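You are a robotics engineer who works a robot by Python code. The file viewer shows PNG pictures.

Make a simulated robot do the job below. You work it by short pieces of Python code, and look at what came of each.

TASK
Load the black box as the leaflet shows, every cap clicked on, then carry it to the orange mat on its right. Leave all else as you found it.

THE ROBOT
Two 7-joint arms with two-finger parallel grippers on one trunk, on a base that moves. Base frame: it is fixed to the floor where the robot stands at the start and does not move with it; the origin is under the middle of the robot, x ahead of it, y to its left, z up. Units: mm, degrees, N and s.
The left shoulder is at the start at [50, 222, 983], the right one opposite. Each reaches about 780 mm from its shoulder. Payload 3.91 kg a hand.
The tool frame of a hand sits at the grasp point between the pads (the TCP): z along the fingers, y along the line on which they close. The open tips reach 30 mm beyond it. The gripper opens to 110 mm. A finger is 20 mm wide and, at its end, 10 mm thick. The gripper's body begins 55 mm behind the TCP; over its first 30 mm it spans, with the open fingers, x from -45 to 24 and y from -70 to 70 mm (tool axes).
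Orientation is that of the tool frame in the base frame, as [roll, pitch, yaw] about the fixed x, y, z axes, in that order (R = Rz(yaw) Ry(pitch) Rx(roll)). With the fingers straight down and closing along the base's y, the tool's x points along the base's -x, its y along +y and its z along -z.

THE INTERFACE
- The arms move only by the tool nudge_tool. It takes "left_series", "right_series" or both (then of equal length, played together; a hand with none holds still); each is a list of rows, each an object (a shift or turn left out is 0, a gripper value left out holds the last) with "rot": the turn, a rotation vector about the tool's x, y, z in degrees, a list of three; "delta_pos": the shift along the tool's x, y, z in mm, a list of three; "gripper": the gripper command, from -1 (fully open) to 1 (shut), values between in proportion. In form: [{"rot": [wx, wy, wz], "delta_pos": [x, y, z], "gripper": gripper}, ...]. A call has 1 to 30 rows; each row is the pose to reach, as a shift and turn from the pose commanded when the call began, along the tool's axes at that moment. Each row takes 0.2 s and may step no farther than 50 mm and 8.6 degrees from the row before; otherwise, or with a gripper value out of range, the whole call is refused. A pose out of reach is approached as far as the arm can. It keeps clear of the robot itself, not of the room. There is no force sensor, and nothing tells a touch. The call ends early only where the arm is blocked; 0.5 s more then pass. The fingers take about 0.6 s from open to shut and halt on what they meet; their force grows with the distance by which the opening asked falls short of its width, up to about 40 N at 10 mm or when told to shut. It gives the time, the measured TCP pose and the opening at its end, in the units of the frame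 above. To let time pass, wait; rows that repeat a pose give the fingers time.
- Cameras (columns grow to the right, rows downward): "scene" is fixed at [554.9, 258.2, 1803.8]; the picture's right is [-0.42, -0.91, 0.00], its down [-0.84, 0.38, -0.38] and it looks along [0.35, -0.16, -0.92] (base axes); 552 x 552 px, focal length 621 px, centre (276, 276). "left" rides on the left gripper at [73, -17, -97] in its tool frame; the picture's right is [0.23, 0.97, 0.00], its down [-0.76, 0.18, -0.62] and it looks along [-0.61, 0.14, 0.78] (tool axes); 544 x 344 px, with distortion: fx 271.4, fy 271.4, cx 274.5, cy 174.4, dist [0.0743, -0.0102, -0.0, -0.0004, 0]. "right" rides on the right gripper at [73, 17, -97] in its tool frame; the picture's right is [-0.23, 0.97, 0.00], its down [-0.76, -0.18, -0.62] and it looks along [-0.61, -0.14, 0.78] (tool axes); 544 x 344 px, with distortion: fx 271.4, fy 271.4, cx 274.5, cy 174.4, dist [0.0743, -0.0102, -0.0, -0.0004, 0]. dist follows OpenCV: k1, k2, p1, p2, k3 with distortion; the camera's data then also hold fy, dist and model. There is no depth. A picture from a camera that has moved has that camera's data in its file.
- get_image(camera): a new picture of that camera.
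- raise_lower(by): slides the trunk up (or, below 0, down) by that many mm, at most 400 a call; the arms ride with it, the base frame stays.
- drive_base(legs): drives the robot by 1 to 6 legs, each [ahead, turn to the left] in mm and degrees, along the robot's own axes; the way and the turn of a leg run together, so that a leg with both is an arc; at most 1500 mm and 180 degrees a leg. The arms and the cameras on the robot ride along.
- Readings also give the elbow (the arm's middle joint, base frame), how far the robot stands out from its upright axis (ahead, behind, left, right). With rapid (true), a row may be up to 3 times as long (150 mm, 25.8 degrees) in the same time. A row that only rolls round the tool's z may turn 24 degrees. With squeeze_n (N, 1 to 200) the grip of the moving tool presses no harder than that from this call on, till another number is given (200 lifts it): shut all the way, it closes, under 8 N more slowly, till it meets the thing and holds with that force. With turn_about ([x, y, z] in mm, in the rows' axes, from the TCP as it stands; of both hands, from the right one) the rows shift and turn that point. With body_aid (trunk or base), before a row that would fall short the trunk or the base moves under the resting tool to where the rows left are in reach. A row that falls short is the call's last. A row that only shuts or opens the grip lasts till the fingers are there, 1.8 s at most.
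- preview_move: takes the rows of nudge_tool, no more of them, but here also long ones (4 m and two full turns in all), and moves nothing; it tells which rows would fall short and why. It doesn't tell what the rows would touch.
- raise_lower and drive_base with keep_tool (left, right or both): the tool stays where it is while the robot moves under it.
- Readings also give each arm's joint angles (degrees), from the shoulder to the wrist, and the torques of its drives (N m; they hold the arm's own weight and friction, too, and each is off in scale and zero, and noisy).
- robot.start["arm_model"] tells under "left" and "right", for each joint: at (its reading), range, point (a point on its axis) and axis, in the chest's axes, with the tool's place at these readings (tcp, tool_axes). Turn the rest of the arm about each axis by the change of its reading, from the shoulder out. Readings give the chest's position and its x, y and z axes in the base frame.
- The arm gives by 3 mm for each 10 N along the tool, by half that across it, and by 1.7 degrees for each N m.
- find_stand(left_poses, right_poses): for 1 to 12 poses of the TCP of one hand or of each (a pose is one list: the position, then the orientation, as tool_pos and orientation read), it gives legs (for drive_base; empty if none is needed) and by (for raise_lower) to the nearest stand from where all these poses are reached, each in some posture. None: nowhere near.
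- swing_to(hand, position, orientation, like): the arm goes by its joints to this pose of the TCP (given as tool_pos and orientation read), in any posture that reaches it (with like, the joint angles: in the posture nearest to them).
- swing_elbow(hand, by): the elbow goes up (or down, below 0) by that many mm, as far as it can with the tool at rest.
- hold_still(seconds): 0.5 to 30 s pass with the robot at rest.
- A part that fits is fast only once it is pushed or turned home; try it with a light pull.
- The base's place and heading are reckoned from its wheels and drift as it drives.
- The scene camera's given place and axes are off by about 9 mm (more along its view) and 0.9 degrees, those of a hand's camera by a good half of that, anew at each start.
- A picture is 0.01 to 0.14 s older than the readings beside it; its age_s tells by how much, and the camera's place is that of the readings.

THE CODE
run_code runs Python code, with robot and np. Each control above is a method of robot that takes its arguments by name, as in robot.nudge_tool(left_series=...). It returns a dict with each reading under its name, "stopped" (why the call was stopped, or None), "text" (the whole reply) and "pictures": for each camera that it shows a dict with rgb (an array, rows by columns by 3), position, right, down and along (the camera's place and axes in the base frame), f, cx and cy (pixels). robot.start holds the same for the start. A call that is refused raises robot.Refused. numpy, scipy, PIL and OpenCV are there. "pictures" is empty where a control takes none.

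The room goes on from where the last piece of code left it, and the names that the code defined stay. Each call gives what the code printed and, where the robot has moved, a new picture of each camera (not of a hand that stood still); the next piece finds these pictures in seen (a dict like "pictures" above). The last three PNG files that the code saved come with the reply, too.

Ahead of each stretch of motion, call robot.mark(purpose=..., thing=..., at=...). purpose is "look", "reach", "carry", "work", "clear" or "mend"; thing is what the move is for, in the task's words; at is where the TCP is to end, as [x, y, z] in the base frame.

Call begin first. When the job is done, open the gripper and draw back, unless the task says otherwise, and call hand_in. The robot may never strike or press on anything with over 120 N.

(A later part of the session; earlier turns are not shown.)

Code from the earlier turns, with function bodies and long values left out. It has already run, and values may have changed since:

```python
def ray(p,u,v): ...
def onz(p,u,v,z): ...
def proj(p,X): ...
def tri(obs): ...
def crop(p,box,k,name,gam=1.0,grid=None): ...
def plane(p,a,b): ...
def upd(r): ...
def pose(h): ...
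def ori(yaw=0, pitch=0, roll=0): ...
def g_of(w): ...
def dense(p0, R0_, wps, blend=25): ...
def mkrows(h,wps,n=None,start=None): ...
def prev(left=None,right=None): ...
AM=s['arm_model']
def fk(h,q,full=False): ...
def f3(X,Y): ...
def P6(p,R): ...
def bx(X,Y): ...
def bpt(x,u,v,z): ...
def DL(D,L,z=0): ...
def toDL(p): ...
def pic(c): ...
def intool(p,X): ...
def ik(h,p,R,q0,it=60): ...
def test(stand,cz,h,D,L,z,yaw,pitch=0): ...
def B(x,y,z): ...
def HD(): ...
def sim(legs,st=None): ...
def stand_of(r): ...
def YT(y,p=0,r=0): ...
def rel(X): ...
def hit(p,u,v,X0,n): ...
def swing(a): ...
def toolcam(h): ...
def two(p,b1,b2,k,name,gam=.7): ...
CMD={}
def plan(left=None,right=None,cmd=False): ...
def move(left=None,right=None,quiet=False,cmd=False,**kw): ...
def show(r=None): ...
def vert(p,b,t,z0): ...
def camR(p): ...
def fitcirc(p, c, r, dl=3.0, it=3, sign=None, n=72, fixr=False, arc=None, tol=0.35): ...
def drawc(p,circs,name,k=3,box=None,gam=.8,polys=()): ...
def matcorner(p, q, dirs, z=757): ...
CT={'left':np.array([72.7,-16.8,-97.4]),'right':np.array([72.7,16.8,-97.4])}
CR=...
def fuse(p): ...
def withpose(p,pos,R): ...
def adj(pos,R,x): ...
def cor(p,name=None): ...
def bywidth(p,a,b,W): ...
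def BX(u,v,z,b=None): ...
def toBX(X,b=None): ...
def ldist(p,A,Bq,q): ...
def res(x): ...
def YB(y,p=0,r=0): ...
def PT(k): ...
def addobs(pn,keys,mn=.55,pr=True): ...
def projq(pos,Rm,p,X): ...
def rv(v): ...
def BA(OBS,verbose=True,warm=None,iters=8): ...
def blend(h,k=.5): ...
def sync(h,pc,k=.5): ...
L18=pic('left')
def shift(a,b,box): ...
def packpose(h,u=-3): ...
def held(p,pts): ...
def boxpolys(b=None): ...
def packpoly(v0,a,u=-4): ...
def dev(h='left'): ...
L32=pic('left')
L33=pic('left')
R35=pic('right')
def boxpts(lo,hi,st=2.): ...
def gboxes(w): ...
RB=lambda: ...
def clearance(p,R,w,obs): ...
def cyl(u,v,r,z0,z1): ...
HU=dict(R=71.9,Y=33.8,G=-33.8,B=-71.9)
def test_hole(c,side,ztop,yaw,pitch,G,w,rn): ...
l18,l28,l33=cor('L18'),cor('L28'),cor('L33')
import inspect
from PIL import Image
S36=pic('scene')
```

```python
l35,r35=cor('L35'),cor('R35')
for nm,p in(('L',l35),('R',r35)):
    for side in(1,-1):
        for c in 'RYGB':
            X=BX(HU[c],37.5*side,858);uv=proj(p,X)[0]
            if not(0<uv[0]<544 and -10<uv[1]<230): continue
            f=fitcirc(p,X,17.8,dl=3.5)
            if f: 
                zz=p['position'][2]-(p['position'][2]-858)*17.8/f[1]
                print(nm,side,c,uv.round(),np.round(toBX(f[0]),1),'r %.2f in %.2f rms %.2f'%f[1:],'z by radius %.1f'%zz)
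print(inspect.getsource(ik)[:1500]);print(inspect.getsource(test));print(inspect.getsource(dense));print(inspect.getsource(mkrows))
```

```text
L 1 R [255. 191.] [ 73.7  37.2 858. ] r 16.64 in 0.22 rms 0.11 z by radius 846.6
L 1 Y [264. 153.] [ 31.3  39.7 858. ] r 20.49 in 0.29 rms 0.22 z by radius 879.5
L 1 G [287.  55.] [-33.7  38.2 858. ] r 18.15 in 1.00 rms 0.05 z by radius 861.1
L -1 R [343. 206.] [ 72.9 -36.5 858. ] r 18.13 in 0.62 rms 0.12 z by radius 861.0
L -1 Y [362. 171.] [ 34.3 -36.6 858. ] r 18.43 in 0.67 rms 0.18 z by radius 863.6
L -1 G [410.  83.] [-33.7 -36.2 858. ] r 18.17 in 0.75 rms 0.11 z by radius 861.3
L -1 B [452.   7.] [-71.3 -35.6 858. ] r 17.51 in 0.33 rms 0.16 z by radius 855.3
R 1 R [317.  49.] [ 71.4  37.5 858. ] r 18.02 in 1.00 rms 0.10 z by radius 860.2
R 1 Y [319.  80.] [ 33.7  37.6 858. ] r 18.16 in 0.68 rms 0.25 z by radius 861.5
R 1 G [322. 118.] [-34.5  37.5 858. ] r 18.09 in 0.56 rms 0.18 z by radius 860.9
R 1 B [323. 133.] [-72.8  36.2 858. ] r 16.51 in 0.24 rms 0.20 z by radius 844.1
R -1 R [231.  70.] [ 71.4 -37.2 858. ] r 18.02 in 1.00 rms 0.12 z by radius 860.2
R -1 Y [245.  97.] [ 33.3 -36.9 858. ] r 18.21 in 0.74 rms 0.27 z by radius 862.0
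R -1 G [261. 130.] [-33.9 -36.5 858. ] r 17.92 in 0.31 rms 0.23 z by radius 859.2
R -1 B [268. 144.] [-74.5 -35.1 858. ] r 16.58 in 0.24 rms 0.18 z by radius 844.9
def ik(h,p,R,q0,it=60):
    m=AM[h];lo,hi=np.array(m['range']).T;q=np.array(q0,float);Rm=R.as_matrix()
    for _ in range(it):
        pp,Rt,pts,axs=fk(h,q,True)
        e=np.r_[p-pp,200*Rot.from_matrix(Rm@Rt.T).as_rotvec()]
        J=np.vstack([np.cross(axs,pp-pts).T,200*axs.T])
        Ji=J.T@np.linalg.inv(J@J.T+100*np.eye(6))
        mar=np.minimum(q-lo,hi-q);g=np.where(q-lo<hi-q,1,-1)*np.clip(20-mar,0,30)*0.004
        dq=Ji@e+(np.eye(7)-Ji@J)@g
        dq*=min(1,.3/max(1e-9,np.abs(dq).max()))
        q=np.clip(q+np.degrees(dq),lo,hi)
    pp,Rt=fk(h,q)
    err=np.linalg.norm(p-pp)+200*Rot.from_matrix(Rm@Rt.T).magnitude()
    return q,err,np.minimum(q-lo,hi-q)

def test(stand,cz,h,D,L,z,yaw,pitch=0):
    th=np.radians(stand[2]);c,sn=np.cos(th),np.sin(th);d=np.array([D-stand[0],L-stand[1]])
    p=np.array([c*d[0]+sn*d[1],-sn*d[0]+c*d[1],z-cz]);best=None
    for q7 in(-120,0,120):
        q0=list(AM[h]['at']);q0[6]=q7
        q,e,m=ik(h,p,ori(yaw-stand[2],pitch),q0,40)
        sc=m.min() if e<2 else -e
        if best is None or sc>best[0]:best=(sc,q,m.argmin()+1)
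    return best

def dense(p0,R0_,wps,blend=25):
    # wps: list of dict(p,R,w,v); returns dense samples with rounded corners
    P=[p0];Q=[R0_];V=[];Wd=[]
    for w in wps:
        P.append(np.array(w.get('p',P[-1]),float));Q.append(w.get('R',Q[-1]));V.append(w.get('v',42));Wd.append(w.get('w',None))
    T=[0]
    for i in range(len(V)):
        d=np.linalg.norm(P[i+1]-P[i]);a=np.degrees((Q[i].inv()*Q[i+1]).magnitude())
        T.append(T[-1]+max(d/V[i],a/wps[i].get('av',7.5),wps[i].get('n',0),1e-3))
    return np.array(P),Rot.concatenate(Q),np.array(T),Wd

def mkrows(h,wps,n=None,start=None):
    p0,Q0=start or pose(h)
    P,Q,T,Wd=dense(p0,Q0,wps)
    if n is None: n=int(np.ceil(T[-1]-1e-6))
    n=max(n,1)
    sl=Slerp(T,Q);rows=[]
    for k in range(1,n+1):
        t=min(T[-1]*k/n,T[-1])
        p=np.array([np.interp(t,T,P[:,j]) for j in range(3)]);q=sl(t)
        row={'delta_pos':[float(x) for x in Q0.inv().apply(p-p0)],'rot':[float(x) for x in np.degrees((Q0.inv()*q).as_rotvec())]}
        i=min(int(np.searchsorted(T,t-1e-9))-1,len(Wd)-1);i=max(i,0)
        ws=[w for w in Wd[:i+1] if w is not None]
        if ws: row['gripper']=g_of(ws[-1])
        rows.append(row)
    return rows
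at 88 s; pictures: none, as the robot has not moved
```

```python
for side,c,yaws in((1,'G',(120,128,135,142)),(1,'B',(105,120,135)),(1,'Y',(38,45,52,60)),(1,'R',(45,60,75))):
    for zt in (892,):
        for yaw in yaws:
            for pitch in (0,10,16):
                pt=pitch if c in 'GB' else -pitch
                for gx in(0,3):
                    g=-gx if c in 'GB' else gx
                    r=test_hole(c,side,zt,yaw,pt,(g,0,16),29,12)
                    print(side,c,zt,yaw,pt,g,r,'min',min(r.values()))
```

```text
1 G 892 120 0 0 {'handle': -3.0, 'tab': 2.6, 'rim': 4.5, 'pack': 12.0, 'nb': 11.0} min -3.0
1 G 892 120 0 -3 {'handle': -3.0, 'tab': 5.6, 'rim': 4.5, 'pack': 12.0, 'nb': 8.0} min -3.0
1 G 892 120 10 0 {'handle': -0.7, 'tab': 1.9, 'rim': 3.1, 'pack': 12.4, 'nb': 10.7} min -0.7
1 G 892 120 10 -3 {'handle': 0.3, 'tab': 4.9, 'rim': 2.5, 'pack': 12.4, 'nb': 7.7} min 0.3
1 G 892 120 16 0 {'handle': 2.2, 'tab': 0.8, 'rim': 2.7, 'pack': 11.8, 'nb': 10.2} min 0.8
1 G 892 120 16 -3 {'handle': 3.4, 'tab': 3.6, 'rim': 1.6, 'pack': 11.8, 'nb': 7.2} min 1.6
1 G 892 128 0 0 {'handle': -3.0, 'tab': 0.4, 'rim': 4.5, 'pack': 12.0, 'nb': 8.0} min -3.0
1 G 892 128 0 -3 {'handle': -2.9, 'tab': 3.4, 'rim': 4.5, 'pack': 12.1, 'nb': 5.0} min -2.9
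1 G 892 128 10 0 {'handle': 0.9, 'tab': -0.1, 'rim': 3.5, 'pack': 12.9, 'nb': 7.8} min -0.1
1 G 892 128 10 -3 {'handle': 2.6, 'tab': 2.6, 'rim': 2.5, 'pack': 12.9, 'nb': 4.8} min 2.5
1 G 892 128 16 0 {'handle': 4.6, 'tab': -1.1, 'rim': 3.7, 'pack': 12.8, 'nb': 7.3} min -1.1
1 G 892 128 16 -3 {'handle': 4.6, 'tab': 1.4, 'rim': 1.9, 'pack': 12.8, 'nb': 4.3} min 1.4
1 G 892 135 0 0 {'handle': -2.7, 'tab': -1.7, 'rim': 4.7, 'pack': 12.0, 'nb': 5.1} min -2.7
1 G 892 135 0 -3 {'handle': -1.5, 'tab': 1.3, 'rim': 4.5, 'pack': 12.4, 'nb': 2.1} min -1.5
1 G 892 135 10 0 {'handle': 3.2, 'tab': -2.1, 'rim': 4.3, 'pack': 13.3, 'nb': 4.8} min -2.1
1 G 892 135 10 -3 {'handle': 3.3, 'tab': 0.5, 'rim': 2.7, 'pack': 13.3, 'nb': 1.8} min 0.5
1 G 892 135 16 0 {'handle': 5.7, 'tab': -2.8, 'rim': 4.8, 'pack': 13.5, 'nb': 4.5} min -2.8
1 G 892 135 16 -3 {'handle': 5.7, 'tab': -0.4, 'rim': 2.7, 'pack': 13.5, 'nb': 1.5} min -0.4
1 G 892 142 0 0 {'handle': -2.1, 'tab': -4.0, 'rim': 5.3, 'pack': 12.2, 'nb': 2.5} min -4.0
1 G 892 142 0 -3 {'handle': -0.2, 'tab': -1.0, 'rim': 4.5, 'pack': 12.9, 'nb': 0.1} min -1.0
1 G 892 142 10 0 {'handle': 4.0, 'tab': -4.0, 'rim': 5.7, 'pack': 13.7, 'nb': 2.3} min -4.0
1 G 892 142 10 -3 {'handle': 4.0, 'tab': -1.4, 'rim': 3.5, 'pack': 13.7, 'nb': 0.1} min -1.4
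1 G 892 142 16 0 {'handle': 6.8, 'tab': -4.5, 'rim': 6.5, 'pack': 14.2, 'nb': 2.0} min -4.5
1 G 892 142 16 -3 {'handle': 6.8, 'tab': -2.3, 'rim': 4.1, 'pack': 14.2, 'nb': -0.1} min -2.3
1 B 892 105 0 0 {'handle': -3.2, 'tab': 42.9, 'rim': 4.5, 'pack': 12.0, 'nb': 15.2} min -3.2
1 B 892 105 0 -3 {'handle': -2.5, 'tab': 45.9, 'rim': 4.5, 'pack': 12.0, 'nb': 18.2} min -2.5
1 B 892 105 10 0 {'handle': -1.5, 'tab': 42.1, 'rim': 3.0, 'pack': 11.0, 'nb': 13.0} min -1.5
1 B 892 105 10 -3 {'handle': -1.0, 'tab': 45.1, 'rim': 2.5, 'pack': 10.7, 'nb': 15.9} min -1.0
1 B 892 105 16 0 {'handle': -1.0, 'tab': 40.9, 'rim': 2.5, 'pack': 10.2, 'nb': 12.0} min -1.0
1 B 892 105 16 -3 {'handle': -0.5, 'tab': 43.8, 'rim': 1.5, 'pack': 9.7, 'nb': 14.7} min -0.5
1 B 892 120 0 0 {'handle': -2.6, 'tab': 35.9, 'rim': 4.5, 'pack': 12.0, 'nb': 11.0} min -2.6
1 B 892 120 0 -3 {'handle': -1.7, 'tab': 38.9, 'rim': 4.5, 'pack': 12.0, 'nb': 14.0} min -1.7
1 B 892 120 10 0 {'handle': -0.5, 'tab': 36.0, 'rim': 3.0, 'pack': 12.4, 'nb': 8.8} min -0.5
1 B 892 120 10 -3 {'handle': 0.5, 'tab': 38.9, 'rim': 2.5, 'pack': 12.4, 'nb': 11.7} min 0.5
1 B 892 120 16 0 {'handle': 0.5, 'tab': 34.9, 'rim': 2.7, 'pack': 11.8, 'nb': 7.8} min 0.5
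1 B 892 120 16 -3 {'handle': 1.5, 'tab': 37.7, 'rim': 1.7, 'pack': 11.8, 'nb': 10.5} min 1.5
1 B 892 135 0 0 {'handle': -1.0, 'tab': 29.7, 'rim': 4.7, 'pack': 12.0, 'nb': 5.1} min -1.0
1 B 892 135 0 -3 {'handle': 0.6, 'tab': 32.3, 'rim': 4.5, 'pack': 12.4, 'nb': 8.1} min 0.6
1 B 892 135 10 0 {'handle': 1.3, 'tab': 31.7, 'rim': 4.3, 'pack': 13.3, 'nb': 3.0} min 1.3
1 B 892 135 10 -3 {'handle': 3.0, 'tab': 34.0, 'rim': 2.7, 'pack': 13.3, 'nb': 5.8} min 2.7
1 B 892 135 16 0 {'handle': 2.3, 'tab': 30.8, 'rim': 4.8, 'pack': 13.6, 'nb': 2.7} min 2.3
1 B 892 135 16 -3 {'handle': 3.9, 'tab': 33.0, 'rim': 2.7, 'pack': 13.6, 'nb': 4.7} min 2.7
1 Y 892 38 0 0 {'handle': -2.1, 'tab': -4.0, 'rim': 5.3, 'pack': 12.2, 'nb': 2.4} min -4.0
1 Y 892 38 0 3 {'handle': -0.2, 'tab': -1.0, 'rim': 4.5, 'pack': 12.9, 'nb': -0.0} min -1.0
1 Y 892 38 -10 0 {'handle': 4.0, 'tab': -4.0, 'rim': 5.7, 'pack': 13.7, 'nb': 2.2} min -4.0
1 Y 892 38 -10 3 {'handle': 4.5, 'tab': -1.4, 'rim': 3.5, 'pack': 13.7, 'nb': -0.2} min -1.4
1 Y 892 38 -16 0 {'handle': 8.8, 'tab': -4.5, 'rim': 6.5, 'pack': 14.2, 'nb': 2.0} min -4.5
1 Y 892 38 -16 3 {'handle': 10.3, 'tab': -2.3, 'rim': 4.1, 'pack': 14.2, 'nb': -0.5} min -2.3
1 Y 892 45 0 0 {'handle': -2.7, 'tab': -1.7, 'rim': 4.7, 'pack': 12.0, 'nb': 5.1} min -2.7
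1 Y 892 45 0 3 {'handle': -1.5, 'tab': 1.3, 'rim': 4.5, 'pack': 12.4, 'nb': 2.2} min -1.5
1 Y 892 45 -10 0 {'handle': 3.2, 'tab': -2.1, 'rim': 4.3, 'pack': 13.3, 'nb': 4.9} min -2.1
1 Y 892 45 -10 3 {'handle': 3.3, 'tab': 0.5, 'rim': 2.7, 'pack': 13.3, 'nb': 2.0} min 0.5
1 Y 892 45 -16 0 {'handle': 6.2, 'tab': -2.8, 'rim': 4.8, 'pack': 13.5, 'nb': 4.5} min -2.8
1 Y 892 45 -16 3 {'handle': 7.5, 'tab': -0.4, 'rim': 2.7, 'pack': 13.5, 'nb': 1.6} min -0.4
1 Y 892 52 0 0 {'handle': -3.0, 'tab': 0.4, 'rim': 4.5, 'pack': 12.0, 'nb': 8.0} min -3.0
1 Y 892 52 0 3 {'handle': -2.9, 'tab': 3.4, 'rim': 4.5, 'pack': 12.1, 'nb': 5.0} min -2.9
1 Y 892 52 -10 0 {'handle': 0.9, 'tab': -0.1, 'rim': 3.5, 'pack': 12.9, 'nb': 7.8} min -0.1
1 Y 892 52 -10 3 {'handle': 2.6, 'tab': 2.6, 'rim': 2.5, 'pack': 12.9, 'nb': 4.8} min 2.5
1 Y 892 52 -16 0 {'handle': 4.6, 'tab': -1.1, 'rim': 3.7, 'pack': 12.8, 'nb': 7.3} min -1.1
1 Y 892 52 -16 3 {'handle': 4.9, 'tab': 1.4, 'rim': 1.9, 'pack': 12.8, 'nb': 4.3} min 1.4
1 Y 892 60 0 0 {'handle': -3.0, 'tab': 2.6, 'rim': 4.5, 'pack': 12.0, 'nb': 11.0} min -3.0
1 Y 892 60 0 3 {'handle': -3.0, 'tab': 5.6, 'rim': 4.5, 'pack': 12.0, 'nb': 8.0} min -3.0
1 Y 892 60 -10 0 {'handle': -0.7, 'tab': 1.9, 'rim': 3.1, 'pack': 12.4, 'nb': 10.7} min -0.7
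1 Y 892 60 -10 3 {'handle': 0.3, 'tab': 4.9, 'rim': 2.5, 'pack': 12.4, 'nb': 7.7} min 0.3
1 Y 892 60 -16 0 {'handle': 2.2, 'tab': 0.8, 'rim': 2.7, 'pack': 11.8, 'nb': 10.2} min 0.8
1 Y 892 60 -16 3 {'handle': 3.4, 'tab': 3.6, 'rim': 1.6, 'pack': 11.8, 'nb': 7.2} min 1.6
1 R 892 45 0 0 {'handle': -1.0, 'tab': 29.7, 'rim': 4.7, 'pack': 12.0, 'nb': 5.1} min -1.0
1 R 892 45 0 3 {'handle': 0.6, 'tab': 32.3, 'rim': 4.5, 'pack': 12.4, 'nb': 8.1} min 0.6
1 R 892 45 -10 0 {'handle': 1.3, 'tab': 31.7, 'rim': 4.3, 'pack': 13.3, 'nb': 2.9} min 1.3
1 R 892 45 -10 3 {'handle': 3.0, 'tab': 34.0, 'rim': 2.7, 'pack': 13.3, 'nb': 5.7} min 2.7
1 R 892 45 -16 0 {'handle': 2.3, 'tab': 30.8, 'rim': 4.8, 'pack': 13.7, 'nb': 2.6} min 2.3
1 R 892 45 -16 3 {'handle': 3.9, 'tab': 33.0, 'rim': 2.7, 'pack': 13.7, 'nb': 4.7} min 2.7
1 R 892 60 0 0 {'handle': -2.6, 'tab': 35.9, 'rim': 4.5, 'pack': 12.0, 'nb': 11.0} min -2.6
1 R 892 60 0 3 {'handle': -1.7, 'tab': 38.9, 'rim': 4.5, 'pack': 12.0, 'nb': 14.0} min -1.7
1 R 892 60 -10 0 {'handle': -0.5, 'tab': 36.0, 'rim': 3.0, 'pack': 12.4, 'nb': 8.8} min -0.5
1 R 892 60 -10 3 {'handle': 0.5, 'tab': 38.9, 'rim': 2.5, 'pack': 12.4, 'nb': 11.7} min 0.5
1 R 892 60 -16 0 {'handle': 0.5, 'tab': 34.9, 'rim': 2.7, 'pack': 12.0, 'nb': 7.8} min 0.5
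1 R 892 60 -16 3 {'handle': 1.5, 'tab': 37.7, 'rim': 1.7, 'pack': 12.0, 'nb': 10.5} min 1.5
1 R 892 75 0 0 {'handle': -3.2, 'tab': 42.9, 'rim': 4.5, 'pack': 12.0, 'nb': 15.2} min -3.2
1 R 892 75 0 3 {'handle': -2.5, 'tab': 45.9, 'rim': 4.5, 'pack': 12.0, 'nb': 18.2} min -2.5
1 R 892 75 -10 0 {'handle': -1.5, 'tab': 42.1, 'rim': 3.0, 'pack': 11.1, 'nb': 13.0} min -1.5
1 R 892 75 -10 3 {'handle': -1.0, 'tab': 45.1, 'rim': 2.5, 'pack': 11.1, 'nb': 15.9} min -1.0
1 R 892 75 -16 0 {'handle': -1.0, 'tab': 40.9, 'rim': 2.5, 'pack': 10.2, 'nb': 12.0} min -1.0
1 R 892 75 -16 3 {'handle': -0.5, 'tab': 43.8, 'rim': 1.5, 'pack': 10.0, 'nb': 14.7} min -0.5
at 88 s; pictures: none, as the robot has not moved
```

```python
import itertools
def best(c,side,zt,w,rn,gz,yaws,pitches,gxs,skip=(),top=4):
    res=[]
    for yaw,pt,g in itertools.product(yaws,pitches,gxs):
        r=test_hole(c,side,zt,yaw,pt,(g,0,gz),w,rn);res.append((min(v for k,v in r.items() if k not in skip),yaw,pt,g,r))
    res.sort(key=lambda t:-t[0])
    for x in res[:top]: print(c,side,zt,x)
for zt in(892,900):
    best('G',1,zt,28,12,16,(120,124,128,132),(8,12,16,20),(-3,-4,-5,-6),skip=('nb',))
    best('B',1,zt,28,12,16,(128,135,140,145),(8,12,16,20),(-2,-3,-4,-5))
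print(AM['left']['range'])
```

```text
G 1 892 (2.5, 132, 8, -4, {'handle': 2.5, 'tab': 2.9, 'rim': 2.7, 'pack': 13.1, 'nb': 2.2})
G 1 892 (2.5, 132, 8, -5, {'handle': 2.5, 'tab': 3.9, 'rim': 2.6, 'pack': 13.1, 'nb': 1.2})
G 1 892 (2.5, 132, 8, -6, {'handle': 2.5, 'tab': 4.8, 'rim': 2.5, 'pack': 13.1, 'nb': 0.2})
G 1 892 (2.2, 128, 8, -4, {'handle': 2.2, 'tab': 4.1, 'rim': 2.7, 'pack': 12.9, 'nb': 3.8})
B 1 892 (3.8, 135, 20, -2, {'handle': 4.3, 'tab': 32.0, 'rim': 4.4, 'pack': 13.6, 'nb': 3.8})
B 1 892 (3.7, 135, 16, -2, {'handle': 3.8, 'tab': 32.6, 'rim': 3.7, 'pack': 13.7, 'nb': 4.0})
B 1 892 (3.5, 135, 20, -3, {'handle': 4.8, 'tab': 32.7, 'rim': 3.5, 'pack': 13.6, 'nb': 4.4})
B 1 892 (3.5, 140, 12, -3, {'handle': 4.8, 'tab': 32.9, 'rim': 3.5, 'pack': 13.9, 'nb': 3.5})
G 1 900 (5.7, 120, 16, -6, {'handle': 5.7, 'tab': 6.5, 'rim': 8.6, 'pack': 19.0, 'nb': 4.2})
G 1 900 (5.6, 120, 20, -6, {'handle': 8.2, 'tab': 5.6, 'rim': 7.9, 'pack': 18.0, 'nb': 3.7})
G 1 900 (5.4, 124, 16, -6, {'handle': 7.6, 'tab': 5.4, 'rim': 8.6, 'pack': 19.7, 'nb': 2.8})
G 1 900 (5.2, 120, 16, -5, {'handle': 5.2, 'tab': 5.5, 'rim': 8.9, 'pack': 19.0, 'nb': 5.2})
B 1 900 (6.5, 135, 20, -5, {'handle': 6.5, 'tab': 34.2, 'rim': 8.5, 'pack': 20.7, 'nb': 6.6})
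B 1 900 (6.2, 140, 12, -5, {'handle': 6.6, 'tab': 34.3, 'rim': 9.8, 'pack': 21.6, 'nb': 6.2})
B 1 900 (6.0, 135, 16, -5, {'handle': 6.0, 'tab': 34.8, 'rim': 9.0, 'pack': 21.1, 'nb': 7.4})
B 1 900 (5.9, 140, 8, -5, {'handle': 5.9, 'tab': 34.1, 'rim': 10.6, 'pack': 21.3, 'nb': 6.9})
[[-66.0, 170.0], [-23.0, 147.0], [-147.0, 147.0], [2.0, 144.0], [-164.0, 164.0], [-115.0, 115.0], [-172.0, 172.0]]
at 88 s; pictures: none, as the robot has not moved
```

```python
def grip_pose(X,yaw,pitch,G,fr=YB):
    R=fr(yaw,pitch);return np.array(X)-R.apply(G),R
UP=np.array([0,0,1.])
sync('left',l35,.2)
p0=CMD['left'][0].copy()
GT={'G':(-4.5,0,17),'B':(-3.5,0,17)}
p,R=grip_pose(PT('tG1'),124,15,GT['G'])
wl=[dict(w=19,n=2),dict(p=p0+45*UP,v=25),dict(p=BX(0,95,975),v=35),dict(p=p+[0,0,60],R=R,w=42,v=35),dict(p=p+25*UP,v=22)]
wr=[dict(p=BX(140,-130,1015),R=YB(-55,29)),dict(p=BX(50,-215,1030),R=YB(-10,28))]
r=prev(wl,wr)
```

```text
right hand would fall short: row 8, 9, 10, 11, 12 (row 8: joint 7 at its end (1 is at the shoulder); short by 17.0 mm and 6.0 degrees; another posture of the arm reaches the last pose; with body_aid the robot looks for a place from which the rows are in reach)
at 88 s; pictures: scene
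```

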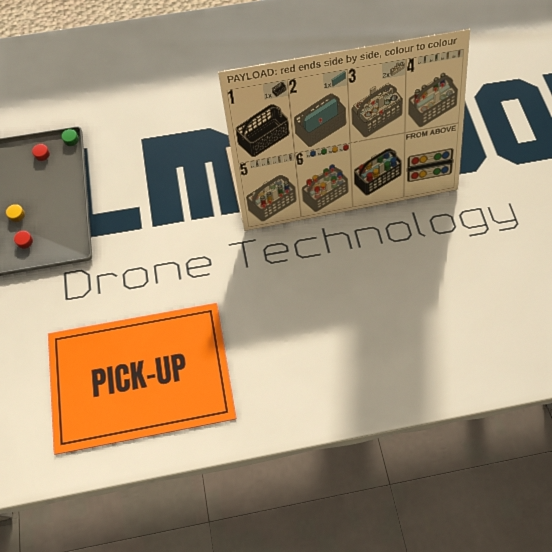

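```python
def prev(left=None,right=None,cmd=True):
    r=robot.preview_move(**plan(left,right,cmd));print(r['text'][:700]);return r
wr=[dict(p=BX(135,-130,1015),R=YB(-62,29)),dict(p=BX(45,-235,1030),R=YB(-40,26))]
r=prev(wl,wr);print(len(plan(wl,wr,True)['left_series']))
print(AM['right']['range'])
# what the right camera would see
pp,RR=wr[-1]['p'],wr[-1]['R'];q=withpose(R35,pp+RR.apply(CT['right']),RR*CR['right'])
for side in(1,-1): print([proj(q,BX(HU[c],37.5*side,885))[0].round().tolist() for c in 'RYGB'])
print(proj(q,[pp+RR.apply([0,y,30]) for y in(-55,55)]).round())
```

```text
right hand would fall short: row 10, 11, 12 (row 10: joint 7 at its end (1 is at the shoulder); short by 10.0 mm and 2.0 degrees; another posture of the arm reaches the last pose; with body_aid the robot looks for a place from which the rows are in reach)
12
[[-66.0, 170.0], [-23.0, 147.0], [-147.0, 147.0], [2.0, 144.0], [-164.0, 164.0], [-115.0, 115.0], [-172.0, 172.0]]
[[458.0, 99.0], [425.0, 117.0], [377.0, 143.0], [356.0, 155.0]]
[[428.0, 73.0], [393.0, 96.0], [345.0, 128.0], [323.0, 142.0]]
[[179. 154.]
 [381. 113.]]
at 88 s; pictures: scene
```

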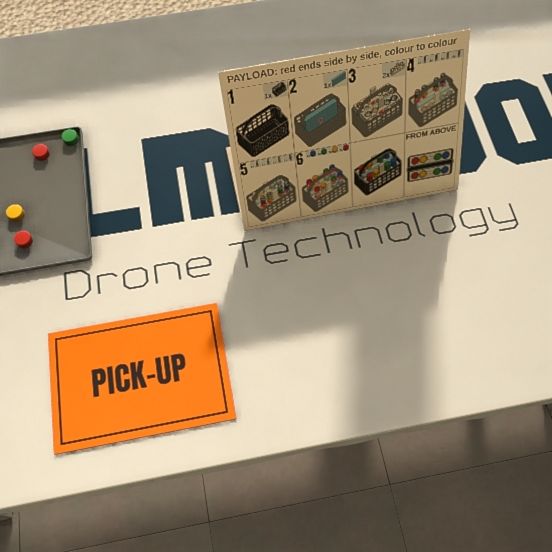

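```python
for u,v,z,yaw,pt,ro in((110,-235,1030,-58,26,0),(80,-235,1030,-58,26,0),(120,-220,1030,-65,26,10),(60,-230,1030,-60,22,15),(100,-230,1030,-50,26,0)):
    wr=[dict(p=BX(140,-120,1015),R=YB((yaw-90)/2,28,ro/2)),dict(p=BX(u,v,z),R=YB(yaw,pt,ro))]
    print(u,v,z,yaw,pt,ro,robot.preview_move(**plan(None,wr,True))['text'][:130])
    pp,RR=wr[-1]['p'],wr[-1]['R'];q=withpose(R35,pp+RR.apply(CT['right']),RR*CR['right'])
    print('  cam',np.round(toBX(q['position'])),[[proj(q,BX(HU[c],37.5*side,885))[0].round().tolist() for c in 'RB'] for side in(1,-1)],proj(q,pp+RR.apply([0,0,30])).round())
```

```text
110 -235 1030 -58 26 0 every row is in reach
  cam [ 211. -278. 1086.] [[[479.0, 87.0], [387.0, 153.0]], [[427.0, 75.0], [347.0, 149.0]]] [[275. 135.]]
80 -235 1030 -58 26 0 every row is in reach
  cam [ 181. -278. 1086.] [[[510.0, 65.0], [402.0, 143.0]], [[455.0, 50.0], [359.0, 137.0]]] [[275. 135.]]
120 -220 1030 -65 26 10 every row is in reach
  cam [ 221. -259. 1088.] [[[450.0, 53.0], [378.0, 136.0]], [[393.0, 54.0], [336.0, 141.0]]] [[275. 135.]]
60 -230 1030 -60 22 15 every row is in reach
  cam [ 150. -282. 1095.] [[[459.0, 31.0], [379.0, 131.0]], [[408.0, 24.0], [338.0, 133.0]]] [[275. 135.]]
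100 -230 1030 -50 26 0 right hand would fall short: row 6 (row 6: joint 7 at its end (1 is at the shoulder); short by 16.0 mm and 3.0 degrees; another po
  cam [ 194. -287. 1086.] [[[449.0, 102.0], [361.0, 159.0]], [[407.0, 85.0], [324.0, 152.0]]] [[275. 135.]]
at 88 s; pictures: scene
```

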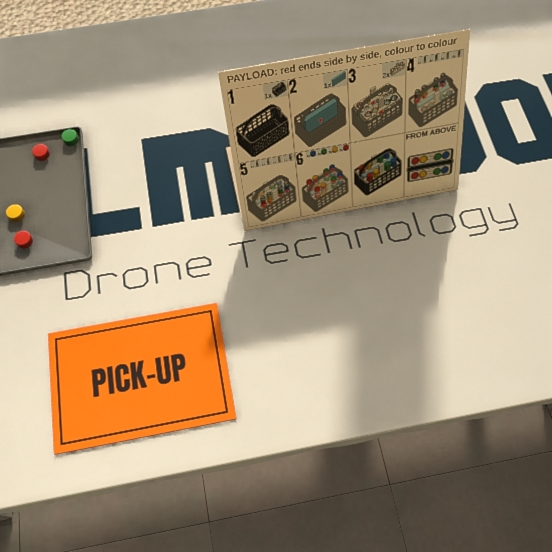

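```python
wr=[dict(p=BX(140,-115,1015),R=YB(-75,29)),dict(p=BX(85,-220,1030),R=YB(-59,27),w=6)]
print(robot.preview_move(**plan(wl,wr,True))['text'][:200])
robot.mark(purpose='reach',thing='green tube',at=[float(x) for x in p])
r=move(wl,wr,cmd=True)
L36,R36=pic('left'),pic('right');l,rr=cor('L36'),cor('R36')
drawc(l,[(PT(k),9.5) for k in('tG1','tB1','tY1','tR1')],'a.png',3,polys=boxpolys())
drawc(rr,[(BX(HU[c],37.5*s_,859),17.8) for c in HU for s_ in(1,-1)],'b.png',5,box=(290,0,544,200))
f=fitcirc(l,PT('tG1'),9.5,sign=(1,1,1),dl=2.5);print(toDL(f[0]),toDL(PT('tG1')),f[1:],intool(l,f[0]),intool(l,f[0]+25*UP))
```

```text
every row is in reach
t 90.8 stopped None chest [1291.6, 1085.0, 1099.9]
  left DL [ 538.4 1553.   901. ] yaw 123.0 pitch 15.1 roll -0.1 w 42.4 dev [ 0.4 -0.2 -4.4] q [114.0, 75.0, -120.0, 121.0, -73.0, 79.0, 97.0]
  right DL [ 107.5 1634.3 1030.9] yaw -60.0 pitch 27.0 roll 0.1 w 7.0 dev [-1.4 -0.7  0.9] q [108.0, 58.0, -91.0, 120.0, -79.0, 71.0, -169.0]
[ 533.6 1561.3  865.2] [ 533.2 1560.6  865.2] (np.float64(9.818275023627299), np.float64(0.7083333333333334), 0.09165876917257146) [ 0.2 -0.6 37.7] [-6.3 -0.6 13.6]
at 91 s; pictures: scene, right, left, a.png, b.png
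```

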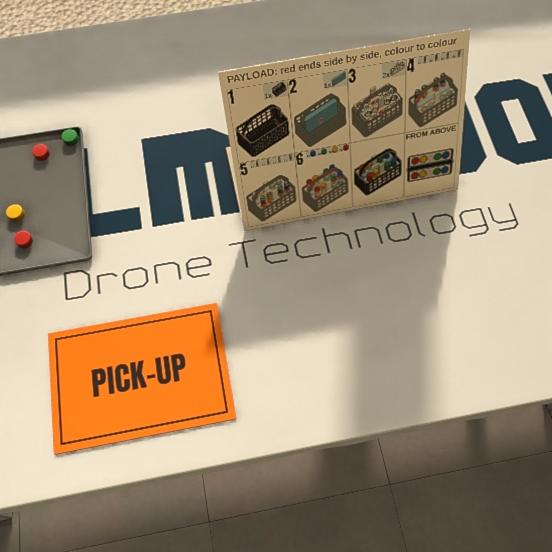

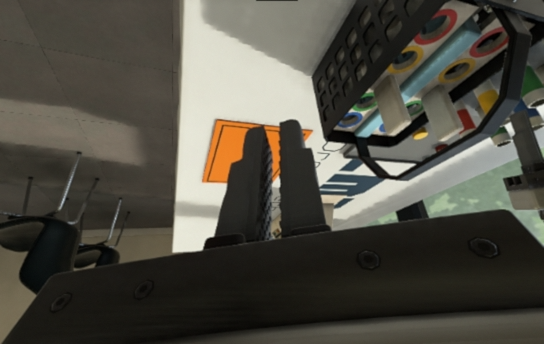

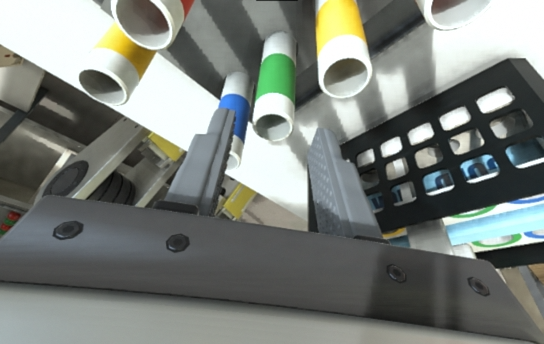

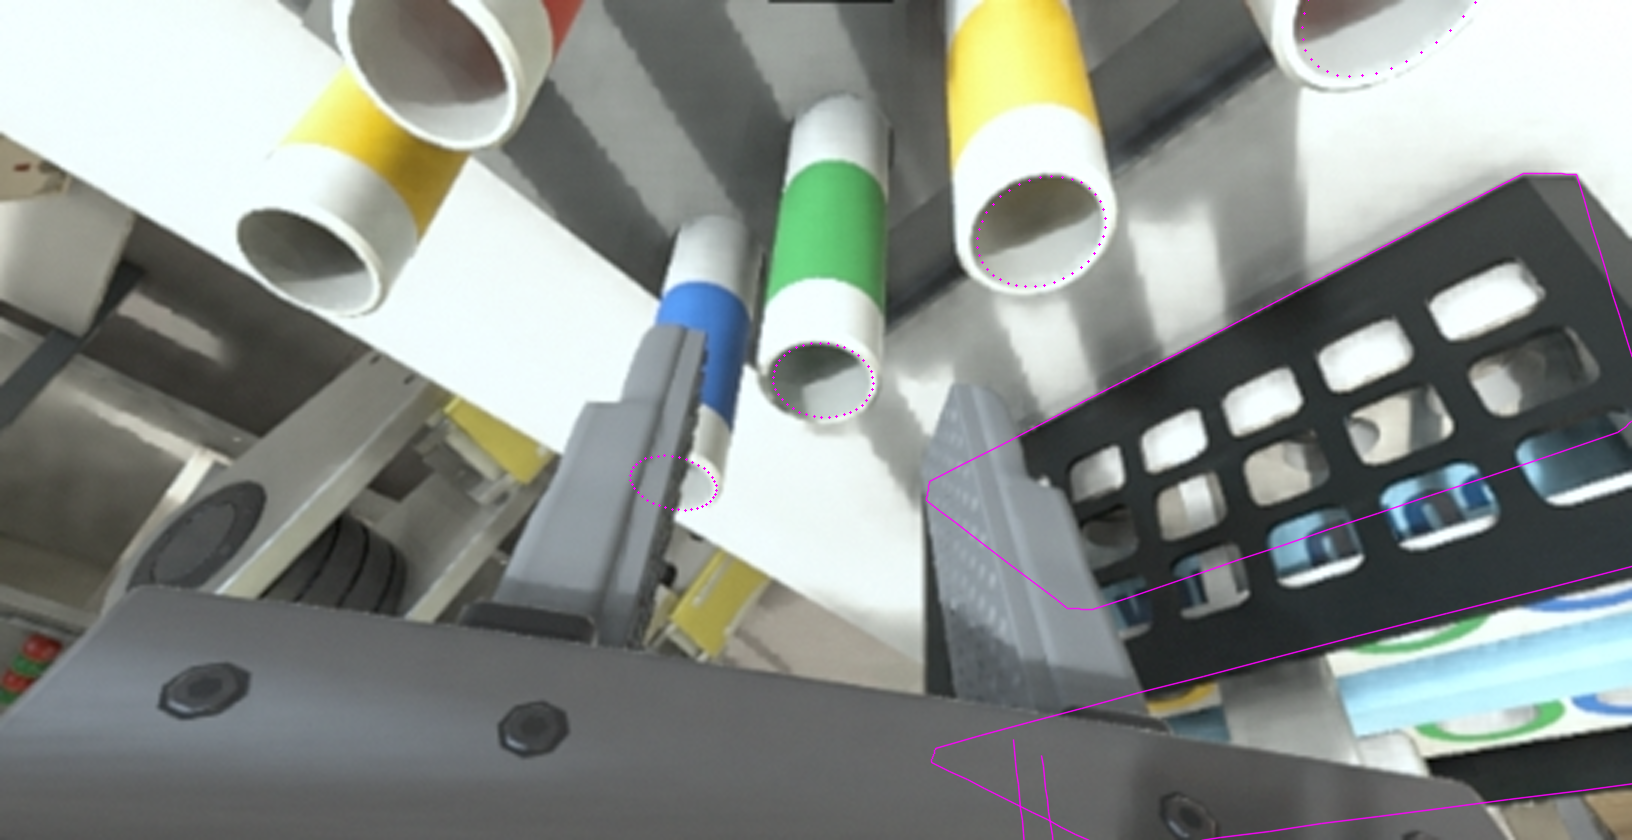

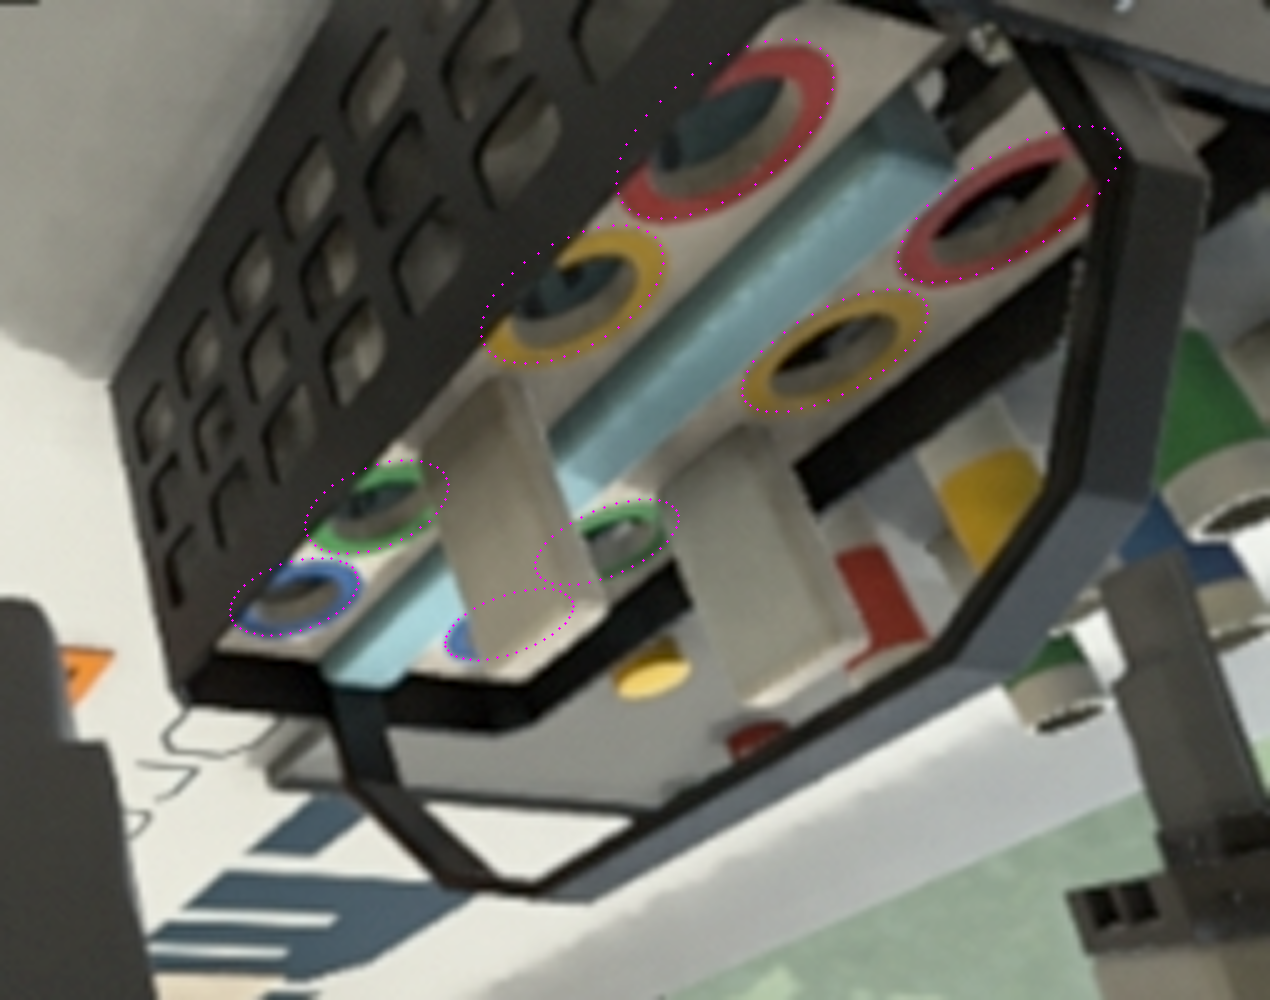

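```python
sync('left',l,.9)
Xt=(f[0]+PT('tG1'))/2
p,R=grip_pose(Xt,124,15,GT['G'])
r=move([dict(p=p,R=R,w=38,v=20)],cmd=True)
L37=pic('left');l=cor('L37');f=fitcirc(l,Xt,9.7,sign=(1,1,1),dl=2.5);g=intool(l,f[0]);print(g,f[1:])
if abs(g[0]+4.5)<1.6 and abs(g[1])<1.8 and abs(g[2]-17)<2.5:
    r=move([dict(w=0,n=1)],cmd=True)
    L38=pic('left');l=cor('L38');f=fitcirc(l,Xt,9.7,sign=(1,1,1),dl=2.5);print(intool(l,f[0]),f[1:])
    crop(L38,(190,0,370,200),5,'a.png',.9)
```

```text
t 91.6 stopped None chest [1290.4, 1085.5, 1101.5]
  left DL [ 537.8 1552.4  880.9] yaw 123.1 pitch 14.5 roll 0.1 w 37.6 dev [-0.4 -1.2  0.5] q [114.0, 74.0, -125.0, 121.0, -75.0, 74.0, 97.0]
  right DL [ 107.4 1634.  1030.7] yaw -60.1 pitch 27.0 roll 0.0 w 7.0 dev [-1.6 -0.9  0.7] q [110.0, 58.0, -92.0, 120.0, -79.0, 70.0, -169.0]
[-5.9 -0.7 18. ] (np.float64(10.232615645767625), np.float64(0.8055555555555556), 0.21376216847513668)
t 92.3 stopped None chest [1290.5, 1085.5, 1101.5]
  left DL [ 537.8 1552.3  880.9] yaw 123.1 pitch 14.5 roll 0.1 w 22.4 dev [-0.3 -1.3  0.5] q [114.0, 74.0, -125.0, 121.0, -75.0, 74.0, 97.0]
  right DL [ 107.4 1634.1 1030.9] yaw -60.1 pitch 27.0 roll 0.0 w 7.0 dev [-1.5 -0.8  0.9] q [110.0, 58.0, -92.0, 120.0, -79.0, 70.0, -169.0]
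[-6.8  0.3 18.2] (np.float64(10.248530721971422), np.float64(0.75), 0.17718252955162145)
at 92 s; pictures: scene, left, a.png
```

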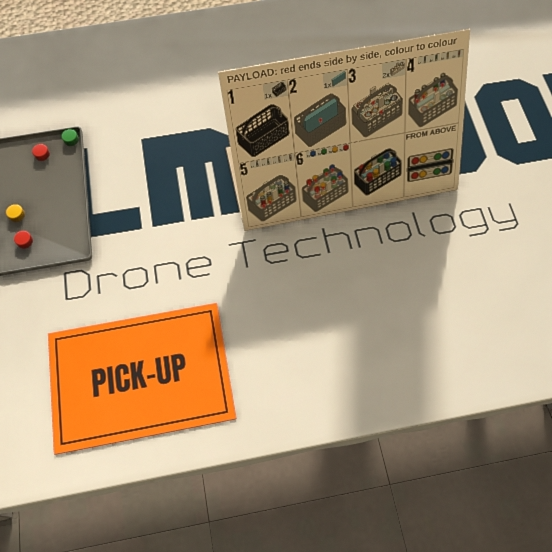

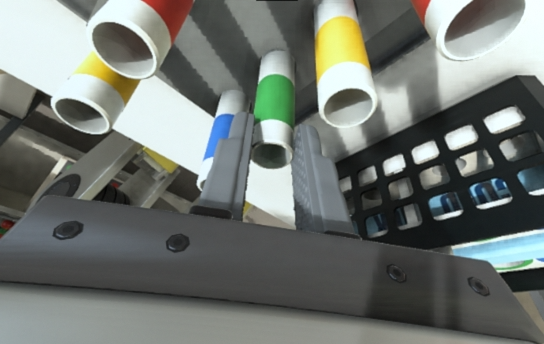

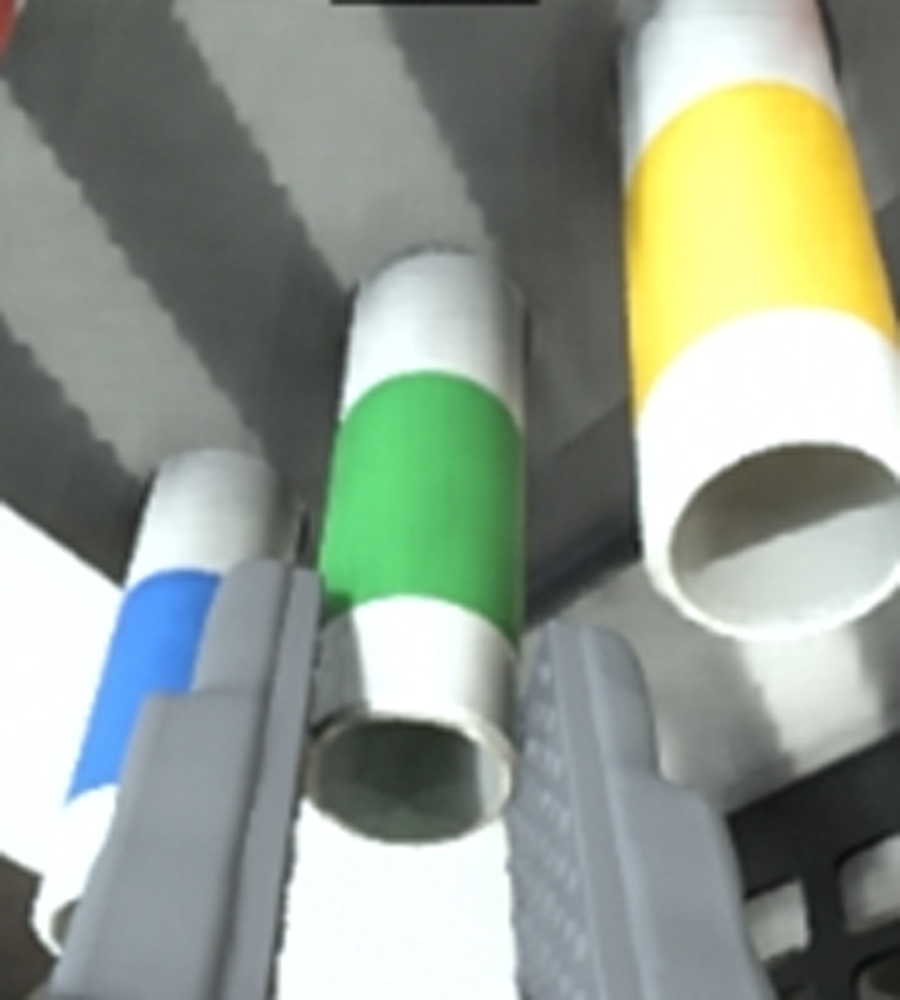

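```python
G=intool(l,f[0]);sync('left',l,.5)
HOLE={(c,s_):np.array(BX(HU[c],37.8 if s_>0 else -36.9,859)) for c in HU for s_ in(1,-1)}
p0=CMD['left'][0].copy()
H=HOLE['G',1];ph,Rh=grip_pose([H[0],H[1],992],124,15,G)
robot.mark(purpose='carry',thing='green tube',at=[float(x) for x in ph-100*UP])
mid=p0+(ph-p0)*[.5,.5,1]
r=move([dict(p=p0+45*UP,v=23),dict(p=p0+(ph-p0)*[.12,.12,.75],v=38),dict(p=mid,v=38),dict(p=ph,R=Rh,v=30)],cmd=True)
L39,R39=pic('left'),pic('right');l,rr=cor('L39'),cor('R39')
crop(L39,(190,0,370,200),5,'a.png',.9);crop(R39,(330,30,510,210),5,'b.png',.7)
```

```text
t 94.6 stopped None chest [1290.8, 1084.3, 1100.4]
  left DL [ 370.5 1502.8 1009.5] yaw 122.9 pitch 15.1 roll 0.1 w 22.4 dev [-0.7  0.   1.6] q [117.0, 39.0, -110.0, 94.0, -55.0, 82.0, 104.0]
  right DL [ 107.6 1634.2 1031. ] yaw -60.0 pitch 27.0 roll 0.0 w 7.0 dev [-1.3 -0.8  1. ] q [110.0, 58.0, -92.0, 120.0, -79.0, 71.0, -169.0]
at 95 s; pictures: scene, left, a.png, b.png
```

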